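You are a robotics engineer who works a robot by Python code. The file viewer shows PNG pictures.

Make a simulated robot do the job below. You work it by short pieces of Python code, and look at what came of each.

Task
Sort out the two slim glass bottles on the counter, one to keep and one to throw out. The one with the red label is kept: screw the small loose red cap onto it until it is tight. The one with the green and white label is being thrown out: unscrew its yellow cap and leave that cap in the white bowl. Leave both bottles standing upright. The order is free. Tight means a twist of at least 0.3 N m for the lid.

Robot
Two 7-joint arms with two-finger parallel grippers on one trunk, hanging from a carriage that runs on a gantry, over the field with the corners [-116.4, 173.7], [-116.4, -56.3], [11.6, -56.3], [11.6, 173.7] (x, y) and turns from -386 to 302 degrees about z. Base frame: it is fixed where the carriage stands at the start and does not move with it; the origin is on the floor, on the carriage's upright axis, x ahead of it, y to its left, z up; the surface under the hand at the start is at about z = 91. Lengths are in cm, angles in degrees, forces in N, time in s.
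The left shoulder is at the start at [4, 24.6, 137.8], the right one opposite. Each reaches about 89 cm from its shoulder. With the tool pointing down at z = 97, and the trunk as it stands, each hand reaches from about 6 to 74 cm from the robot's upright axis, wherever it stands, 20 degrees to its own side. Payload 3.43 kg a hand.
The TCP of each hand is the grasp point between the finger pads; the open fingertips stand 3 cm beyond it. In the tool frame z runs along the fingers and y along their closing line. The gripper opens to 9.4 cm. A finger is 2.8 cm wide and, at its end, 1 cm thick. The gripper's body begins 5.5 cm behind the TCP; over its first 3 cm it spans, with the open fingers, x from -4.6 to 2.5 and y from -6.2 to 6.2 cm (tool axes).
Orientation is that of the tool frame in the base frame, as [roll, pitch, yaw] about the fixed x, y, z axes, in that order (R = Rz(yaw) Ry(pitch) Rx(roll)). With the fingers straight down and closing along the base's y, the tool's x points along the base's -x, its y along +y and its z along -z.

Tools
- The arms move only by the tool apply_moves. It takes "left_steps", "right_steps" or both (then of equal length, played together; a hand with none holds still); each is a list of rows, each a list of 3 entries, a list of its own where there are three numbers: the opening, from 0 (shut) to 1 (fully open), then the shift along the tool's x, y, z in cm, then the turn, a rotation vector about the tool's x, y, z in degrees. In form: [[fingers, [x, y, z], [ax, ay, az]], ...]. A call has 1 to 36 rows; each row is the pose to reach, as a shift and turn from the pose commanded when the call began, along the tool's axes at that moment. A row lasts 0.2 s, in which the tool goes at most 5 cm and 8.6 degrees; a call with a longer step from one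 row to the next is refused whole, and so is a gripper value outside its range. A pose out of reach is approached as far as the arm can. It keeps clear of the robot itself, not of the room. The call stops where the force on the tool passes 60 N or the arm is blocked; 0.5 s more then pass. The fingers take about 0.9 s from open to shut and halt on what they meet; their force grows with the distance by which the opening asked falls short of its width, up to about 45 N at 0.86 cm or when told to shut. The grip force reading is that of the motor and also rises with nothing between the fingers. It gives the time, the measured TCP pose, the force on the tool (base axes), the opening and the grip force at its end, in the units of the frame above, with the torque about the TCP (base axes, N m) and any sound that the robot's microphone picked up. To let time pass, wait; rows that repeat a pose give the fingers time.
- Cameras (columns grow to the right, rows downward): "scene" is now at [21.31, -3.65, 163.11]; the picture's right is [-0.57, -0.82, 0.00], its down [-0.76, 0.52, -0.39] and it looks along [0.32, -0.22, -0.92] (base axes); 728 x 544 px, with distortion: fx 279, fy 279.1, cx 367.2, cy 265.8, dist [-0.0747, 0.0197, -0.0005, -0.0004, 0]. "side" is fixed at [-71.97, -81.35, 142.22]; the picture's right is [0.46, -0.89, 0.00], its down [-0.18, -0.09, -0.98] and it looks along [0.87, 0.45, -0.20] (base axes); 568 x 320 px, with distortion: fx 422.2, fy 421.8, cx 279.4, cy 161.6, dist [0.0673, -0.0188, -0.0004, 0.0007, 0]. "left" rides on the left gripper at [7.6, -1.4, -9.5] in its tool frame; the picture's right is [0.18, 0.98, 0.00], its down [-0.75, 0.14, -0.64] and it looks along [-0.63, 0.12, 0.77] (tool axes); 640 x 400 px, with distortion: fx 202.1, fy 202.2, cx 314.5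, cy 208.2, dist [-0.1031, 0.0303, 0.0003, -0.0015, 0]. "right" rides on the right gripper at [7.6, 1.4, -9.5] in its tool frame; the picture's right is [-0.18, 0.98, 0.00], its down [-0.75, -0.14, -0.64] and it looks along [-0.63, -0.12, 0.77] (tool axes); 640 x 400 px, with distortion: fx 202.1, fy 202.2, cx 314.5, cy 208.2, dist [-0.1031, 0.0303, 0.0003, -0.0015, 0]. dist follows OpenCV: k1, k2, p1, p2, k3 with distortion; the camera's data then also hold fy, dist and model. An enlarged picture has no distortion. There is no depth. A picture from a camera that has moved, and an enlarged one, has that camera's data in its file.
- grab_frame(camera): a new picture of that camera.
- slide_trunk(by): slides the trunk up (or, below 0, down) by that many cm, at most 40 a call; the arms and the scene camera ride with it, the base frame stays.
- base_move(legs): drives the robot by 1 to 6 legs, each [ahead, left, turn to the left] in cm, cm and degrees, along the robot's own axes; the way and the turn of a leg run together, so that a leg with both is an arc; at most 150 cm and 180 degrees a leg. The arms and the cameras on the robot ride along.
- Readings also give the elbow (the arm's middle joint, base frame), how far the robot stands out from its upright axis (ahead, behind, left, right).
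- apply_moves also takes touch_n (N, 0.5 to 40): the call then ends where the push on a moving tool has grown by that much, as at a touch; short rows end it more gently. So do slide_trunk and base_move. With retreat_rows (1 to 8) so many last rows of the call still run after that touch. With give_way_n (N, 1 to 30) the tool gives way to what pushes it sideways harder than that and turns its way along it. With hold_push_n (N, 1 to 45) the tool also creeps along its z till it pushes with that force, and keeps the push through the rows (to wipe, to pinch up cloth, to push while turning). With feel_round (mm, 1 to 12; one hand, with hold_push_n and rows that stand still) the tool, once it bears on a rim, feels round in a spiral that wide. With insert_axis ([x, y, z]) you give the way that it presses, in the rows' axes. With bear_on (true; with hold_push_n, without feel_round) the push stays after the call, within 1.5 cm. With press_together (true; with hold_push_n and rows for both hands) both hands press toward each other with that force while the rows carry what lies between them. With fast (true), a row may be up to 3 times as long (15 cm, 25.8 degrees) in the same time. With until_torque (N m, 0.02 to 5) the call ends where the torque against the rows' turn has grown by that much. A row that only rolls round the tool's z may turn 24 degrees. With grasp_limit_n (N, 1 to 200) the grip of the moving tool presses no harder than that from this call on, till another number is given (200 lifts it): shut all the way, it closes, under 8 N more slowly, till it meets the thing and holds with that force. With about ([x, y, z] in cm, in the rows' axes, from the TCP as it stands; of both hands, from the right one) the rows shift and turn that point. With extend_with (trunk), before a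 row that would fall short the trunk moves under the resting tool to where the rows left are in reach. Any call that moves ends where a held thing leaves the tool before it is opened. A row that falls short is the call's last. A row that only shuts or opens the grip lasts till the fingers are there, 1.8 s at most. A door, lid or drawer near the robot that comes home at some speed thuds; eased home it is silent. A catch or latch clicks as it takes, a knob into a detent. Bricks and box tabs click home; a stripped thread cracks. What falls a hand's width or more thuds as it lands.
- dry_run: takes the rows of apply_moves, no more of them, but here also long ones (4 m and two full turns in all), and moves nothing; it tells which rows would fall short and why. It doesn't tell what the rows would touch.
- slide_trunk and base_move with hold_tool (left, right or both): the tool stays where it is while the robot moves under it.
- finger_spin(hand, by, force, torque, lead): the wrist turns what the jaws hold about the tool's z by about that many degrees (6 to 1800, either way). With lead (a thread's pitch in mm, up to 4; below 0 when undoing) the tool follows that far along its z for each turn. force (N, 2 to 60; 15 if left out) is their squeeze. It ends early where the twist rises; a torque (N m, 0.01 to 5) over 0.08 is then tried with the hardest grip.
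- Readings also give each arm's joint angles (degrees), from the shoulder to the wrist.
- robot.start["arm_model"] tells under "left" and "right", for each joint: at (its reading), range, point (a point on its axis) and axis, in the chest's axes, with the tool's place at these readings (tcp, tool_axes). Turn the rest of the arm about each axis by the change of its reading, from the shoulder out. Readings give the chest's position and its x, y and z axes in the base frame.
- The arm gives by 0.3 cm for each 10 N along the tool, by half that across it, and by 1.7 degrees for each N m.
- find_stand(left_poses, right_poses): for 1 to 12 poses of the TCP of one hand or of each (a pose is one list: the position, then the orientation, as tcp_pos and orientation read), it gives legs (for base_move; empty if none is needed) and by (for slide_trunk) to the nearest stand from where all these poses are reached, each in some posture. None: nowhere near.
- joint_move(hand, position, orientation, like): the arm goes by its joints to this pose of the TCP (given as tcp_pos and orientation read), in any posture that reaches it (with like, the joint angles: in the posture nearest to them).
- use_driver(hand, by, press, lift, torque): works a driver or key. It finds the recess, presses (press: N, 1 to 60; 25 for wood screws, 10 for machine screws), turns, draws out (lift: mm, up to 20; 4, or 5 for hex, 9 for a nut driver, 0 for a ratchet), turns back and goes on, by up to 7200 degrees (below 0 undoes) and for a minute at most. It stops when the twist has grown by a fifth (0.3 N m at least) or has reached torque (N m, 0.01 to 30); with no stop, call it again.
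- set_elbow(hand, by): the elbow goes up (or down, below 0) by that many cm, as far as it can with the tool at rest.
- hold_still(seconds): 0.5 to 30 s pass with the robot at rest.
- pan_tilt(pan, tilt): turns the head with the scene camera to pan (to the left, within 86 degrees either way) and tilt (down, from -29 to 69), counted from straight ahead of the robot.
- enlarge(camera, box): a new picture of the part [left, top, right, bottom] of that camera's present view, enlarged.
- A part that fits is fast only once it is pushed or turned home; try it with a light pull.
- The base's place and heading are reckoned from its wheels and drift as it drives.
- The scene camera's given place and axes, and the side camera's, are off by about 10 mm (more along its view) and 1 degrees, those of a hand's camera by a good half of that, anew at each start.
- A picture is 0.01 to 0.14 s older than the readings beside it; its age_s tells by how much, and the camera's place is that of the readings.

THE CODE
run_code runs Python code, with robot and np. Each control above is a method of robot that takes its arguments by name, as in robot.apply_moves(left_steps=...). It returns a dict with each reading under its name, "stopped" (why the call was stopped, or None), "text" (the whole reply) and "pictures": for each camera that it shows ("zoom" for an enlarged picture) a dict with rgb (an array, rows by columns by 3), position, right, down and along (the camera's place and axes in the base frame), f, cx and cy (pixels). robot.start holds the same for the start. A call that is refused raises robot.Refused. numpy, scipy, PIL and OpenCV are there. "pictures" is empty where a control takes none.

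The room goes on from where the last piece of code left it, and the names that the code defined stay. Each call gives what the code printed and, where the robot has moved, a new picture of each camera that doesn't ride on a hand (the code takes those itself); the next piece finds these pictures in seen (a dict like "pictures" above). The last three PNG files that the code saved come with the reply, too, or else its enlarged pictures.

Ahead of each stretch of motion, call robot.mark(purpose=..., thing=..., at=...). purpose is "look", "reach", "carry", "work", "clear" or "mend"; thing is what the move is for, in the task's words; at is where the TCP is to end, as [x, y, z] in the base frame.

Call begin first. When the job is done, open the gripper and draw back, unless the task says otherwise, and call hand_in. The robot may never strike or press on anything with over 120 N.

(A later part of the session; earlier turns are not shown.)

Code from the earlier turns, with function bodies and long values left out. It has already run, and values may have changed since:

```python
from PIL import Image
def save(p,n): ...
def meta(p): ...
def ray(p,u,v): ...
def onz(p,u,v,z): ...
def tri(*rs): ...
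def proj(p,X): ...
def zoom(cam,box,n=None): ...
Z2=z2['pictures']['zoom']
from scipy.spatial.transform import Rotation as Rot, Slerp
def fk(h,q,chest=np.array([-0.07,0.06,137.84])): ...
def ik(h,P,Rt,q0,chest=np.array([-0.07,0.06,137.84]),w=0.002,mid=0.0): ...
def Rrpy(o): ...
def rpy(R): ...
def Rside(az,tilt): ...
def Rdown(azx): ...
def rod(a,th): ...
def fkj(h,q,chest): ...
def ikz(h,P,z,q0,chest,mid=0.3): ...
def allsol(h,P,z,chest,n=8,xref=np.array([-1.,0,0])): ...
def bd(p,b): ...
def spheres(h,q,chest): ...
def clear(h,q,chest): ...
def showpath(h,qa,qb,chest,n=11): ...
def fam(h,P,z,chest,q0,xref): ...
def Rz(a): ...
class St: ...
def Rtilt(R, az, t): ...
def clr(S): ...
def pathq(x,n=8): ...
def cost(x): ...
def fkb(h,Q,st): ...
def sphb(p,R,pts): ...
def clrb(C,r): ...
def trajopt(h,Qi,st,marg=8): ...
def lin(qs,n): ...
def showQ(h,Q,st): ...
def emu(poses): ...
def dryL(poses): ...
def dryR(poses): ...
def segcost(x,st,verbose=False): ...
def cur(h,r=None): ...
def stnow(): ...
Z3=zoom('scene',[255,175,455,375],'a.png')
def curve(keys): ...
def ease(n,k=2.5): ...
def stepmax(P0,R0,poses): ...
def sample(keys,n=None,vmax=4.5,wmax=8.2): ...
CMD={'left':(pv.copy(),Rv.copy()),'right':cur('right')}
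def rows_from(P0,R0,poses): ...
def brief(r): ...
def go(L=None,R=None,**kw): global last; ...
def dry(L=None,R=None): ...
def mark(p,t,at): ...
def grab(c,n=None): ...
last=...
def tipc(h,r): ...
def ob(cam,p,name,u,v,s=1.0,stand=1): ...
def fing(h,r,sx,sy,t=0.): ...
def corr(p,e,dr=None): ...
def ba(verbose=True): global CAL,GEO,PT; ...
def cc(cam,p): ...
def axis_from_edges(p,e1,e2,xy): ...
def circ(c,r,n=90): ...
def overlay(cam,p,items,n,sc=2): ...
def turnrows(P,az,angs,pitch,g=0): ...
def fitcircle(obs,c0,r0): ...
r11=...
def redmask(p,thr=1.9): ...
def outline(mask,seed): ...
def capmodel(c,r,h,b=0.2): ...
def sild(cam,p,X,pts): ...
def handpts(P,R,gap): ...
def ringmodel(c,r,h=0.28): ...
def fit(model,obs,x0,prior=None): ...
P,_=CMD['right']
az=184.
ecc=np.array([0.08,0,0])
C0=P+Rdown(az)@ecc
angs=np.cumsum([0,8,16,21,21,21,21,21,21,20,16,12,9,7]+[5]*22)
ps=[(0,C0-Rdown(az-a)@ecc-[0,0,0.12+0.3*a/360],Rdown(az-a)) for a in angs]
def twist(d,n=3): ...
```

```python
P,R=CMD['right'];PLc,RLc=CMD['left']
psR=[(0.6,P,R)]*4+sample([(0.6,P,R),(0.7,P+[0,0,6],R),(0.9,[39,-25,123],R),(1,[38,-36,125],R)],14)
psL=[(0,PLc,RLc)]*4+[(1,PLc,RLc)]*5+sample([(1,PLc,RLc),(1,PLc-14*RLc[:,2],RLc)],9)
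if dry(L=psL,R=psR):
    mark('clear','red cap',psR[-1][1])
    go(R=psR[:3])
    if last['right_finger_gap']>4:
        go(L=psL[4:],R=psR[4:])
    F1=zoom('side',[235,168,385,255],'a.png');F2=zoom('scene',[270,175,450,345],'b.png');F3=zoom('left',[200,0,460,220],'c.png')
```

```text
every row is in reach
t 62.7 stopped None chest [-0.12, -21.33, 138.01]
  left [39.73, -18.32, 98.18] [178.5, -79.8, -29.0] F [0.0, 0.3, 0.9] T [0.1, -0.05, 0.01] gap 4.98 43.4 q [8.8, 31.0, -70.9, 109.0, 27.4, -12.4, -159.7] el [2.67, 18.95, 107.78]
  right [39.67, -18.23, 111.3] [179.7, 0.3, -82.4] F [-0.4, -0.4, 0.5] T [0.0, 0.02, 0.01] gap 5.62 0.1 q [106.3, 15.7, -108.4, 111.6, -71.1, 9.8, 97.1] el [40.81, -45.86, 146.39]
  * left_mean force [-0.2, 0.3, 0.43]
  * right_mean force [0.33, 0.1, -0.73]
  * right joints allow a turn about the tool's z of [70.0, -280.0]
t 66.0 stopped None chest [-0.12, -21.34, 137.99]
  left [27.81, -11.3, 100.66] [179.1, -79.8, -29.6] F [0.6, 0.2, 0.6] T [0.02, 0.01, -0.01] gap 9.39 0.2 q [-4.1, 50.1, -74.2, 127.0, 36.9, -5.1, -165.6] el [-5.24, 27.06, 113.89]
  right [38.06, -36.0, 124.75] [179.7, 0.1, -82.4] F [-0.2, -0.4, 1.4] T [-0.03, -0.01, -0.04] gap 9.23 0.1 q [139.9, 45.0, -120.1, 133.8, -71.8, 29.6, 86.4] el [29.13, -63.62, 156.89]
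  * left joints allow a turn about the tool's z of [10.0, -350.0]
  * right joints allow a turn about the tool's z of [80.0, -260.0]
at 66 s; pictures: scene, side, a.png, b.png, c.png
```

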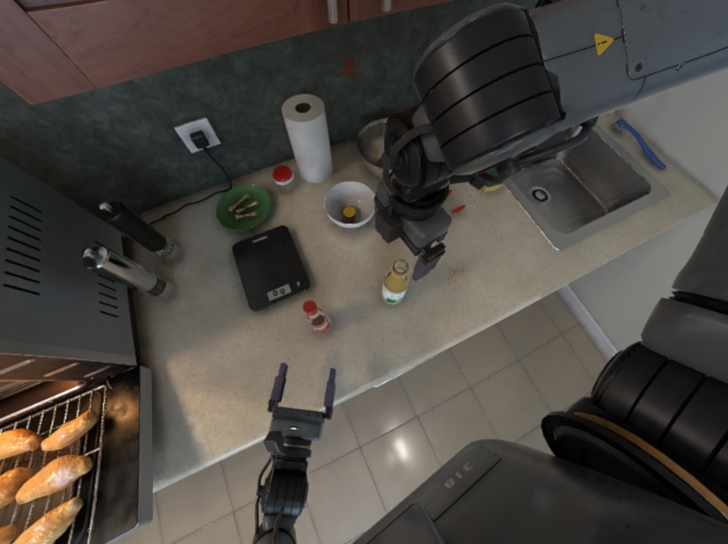

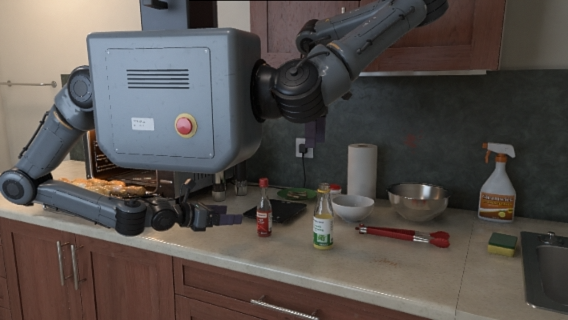

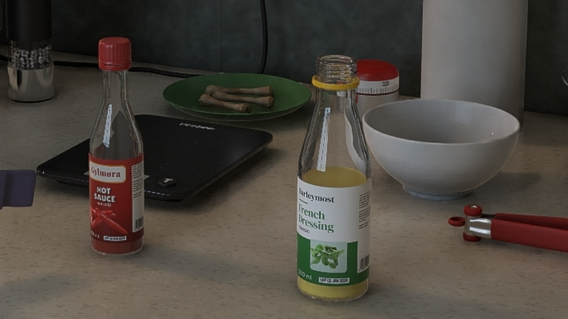

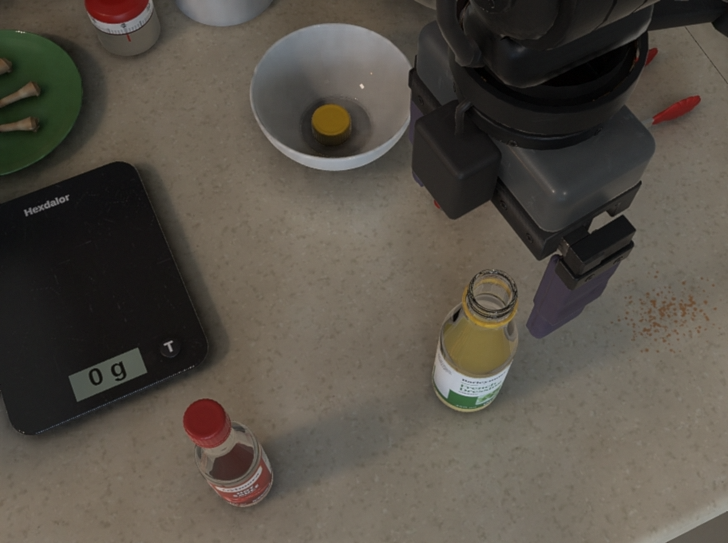

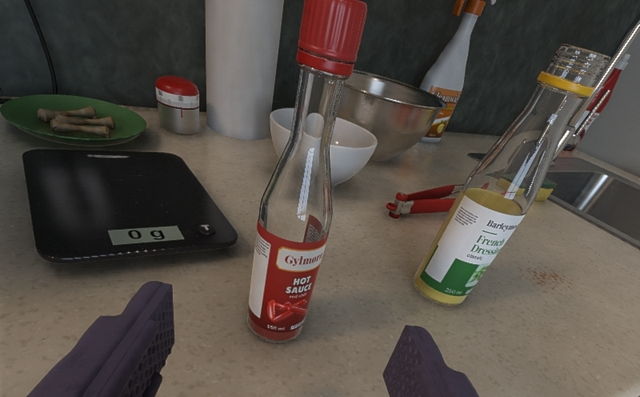

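```python
x,f=fitcircle([('scene',F2,[(249,97),(330,23),(335,159),(400,52)]),('side',F1,[(520,122),(441,98),(441,145),(362,117)])],[67,-38,97.7],7.4)
print(x,f,'shift',x[:2]-[66.72,-37.43])
print('green mouth',tri(ray(cc('scene',F2),492,291),ray(cc('side',F1),337,60)))
Z2b=zoom('side',[210,165,390,265]);Z3b=zoom('scene',[255,175,455,375])
Image.fromarray(np.vstack([Z2['rgb'],Z2b['rgb']]).astype(np.uint8)).save('a.png')
Image.fromarray(np.hstack([Z3['rgb'],Z3b['rgb']]).astype(np.uint8)).save('b.png')
print(r11['text'][-400:])
```

```text
[ 67.29 -38.59  97.66   7.45] [ 0.1  0.5  0.1  1.1 -1.3 -1.1 -0.7  0. ] shift [ 0.57 -1.16]
green mouth (array([ 39.5 , -38.44, 110.15]), [0.12945056177718087, 0.12945056177720188])
4.2, 90.6, -54.2, 7.0, -149.4]
right_elbow: [38.32, -30.18, 140.58]
right joints allow a turn about the tool's z of: [330.0, -30.0]
trunk travel left (down, up): [-61.3, 16.8]
robot x, y, heading: [-0.33, -21.54, 9.9]
stands out: [43.1, 9.4, 46.8, 31.4]
chest position: [-0.13, -21.33, 137.99]
chest axes: [[0.9857, 0.1687, 0.0], [-0.1687, 0.9857, 0.0], [0.0, 0.0, 1.0]]
head pan, tilt: [-34.5, 66.8]
at 66 s; pictures: a.png, b.png
```

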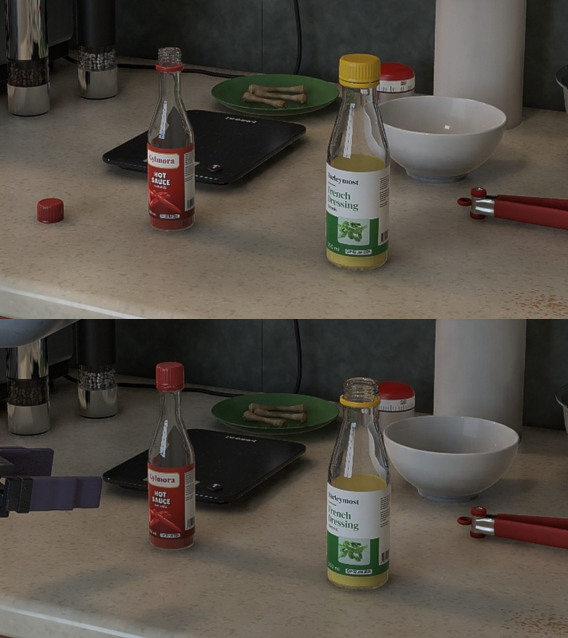

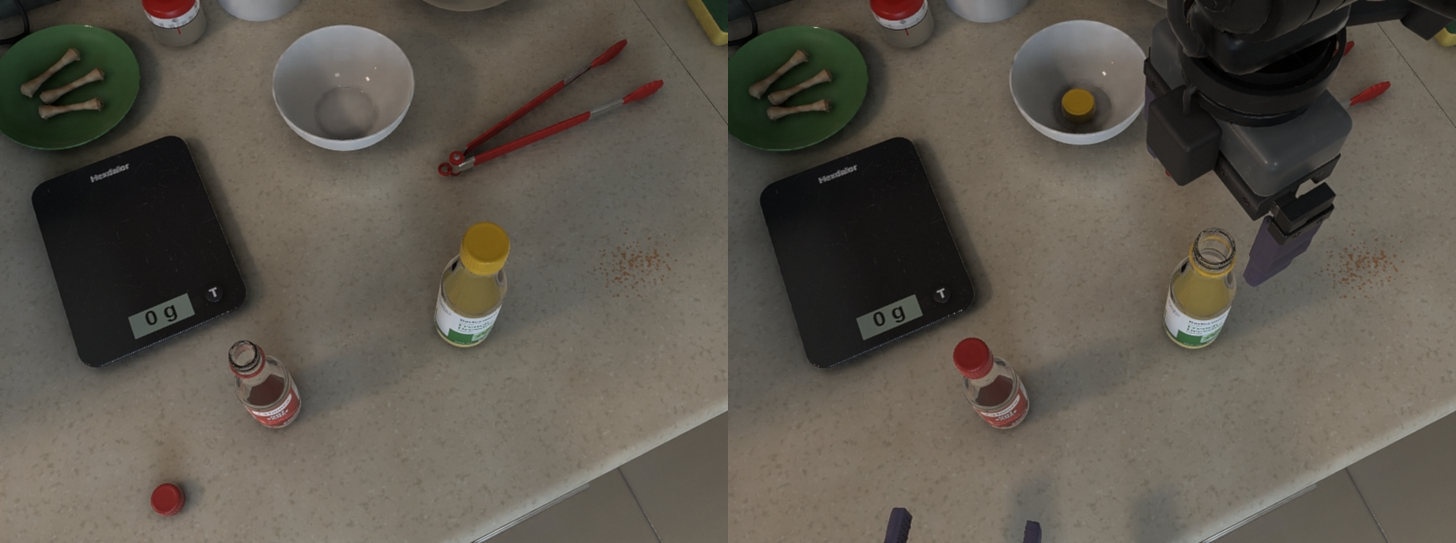

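Request:
hand_in()

```text
Handed in.
```

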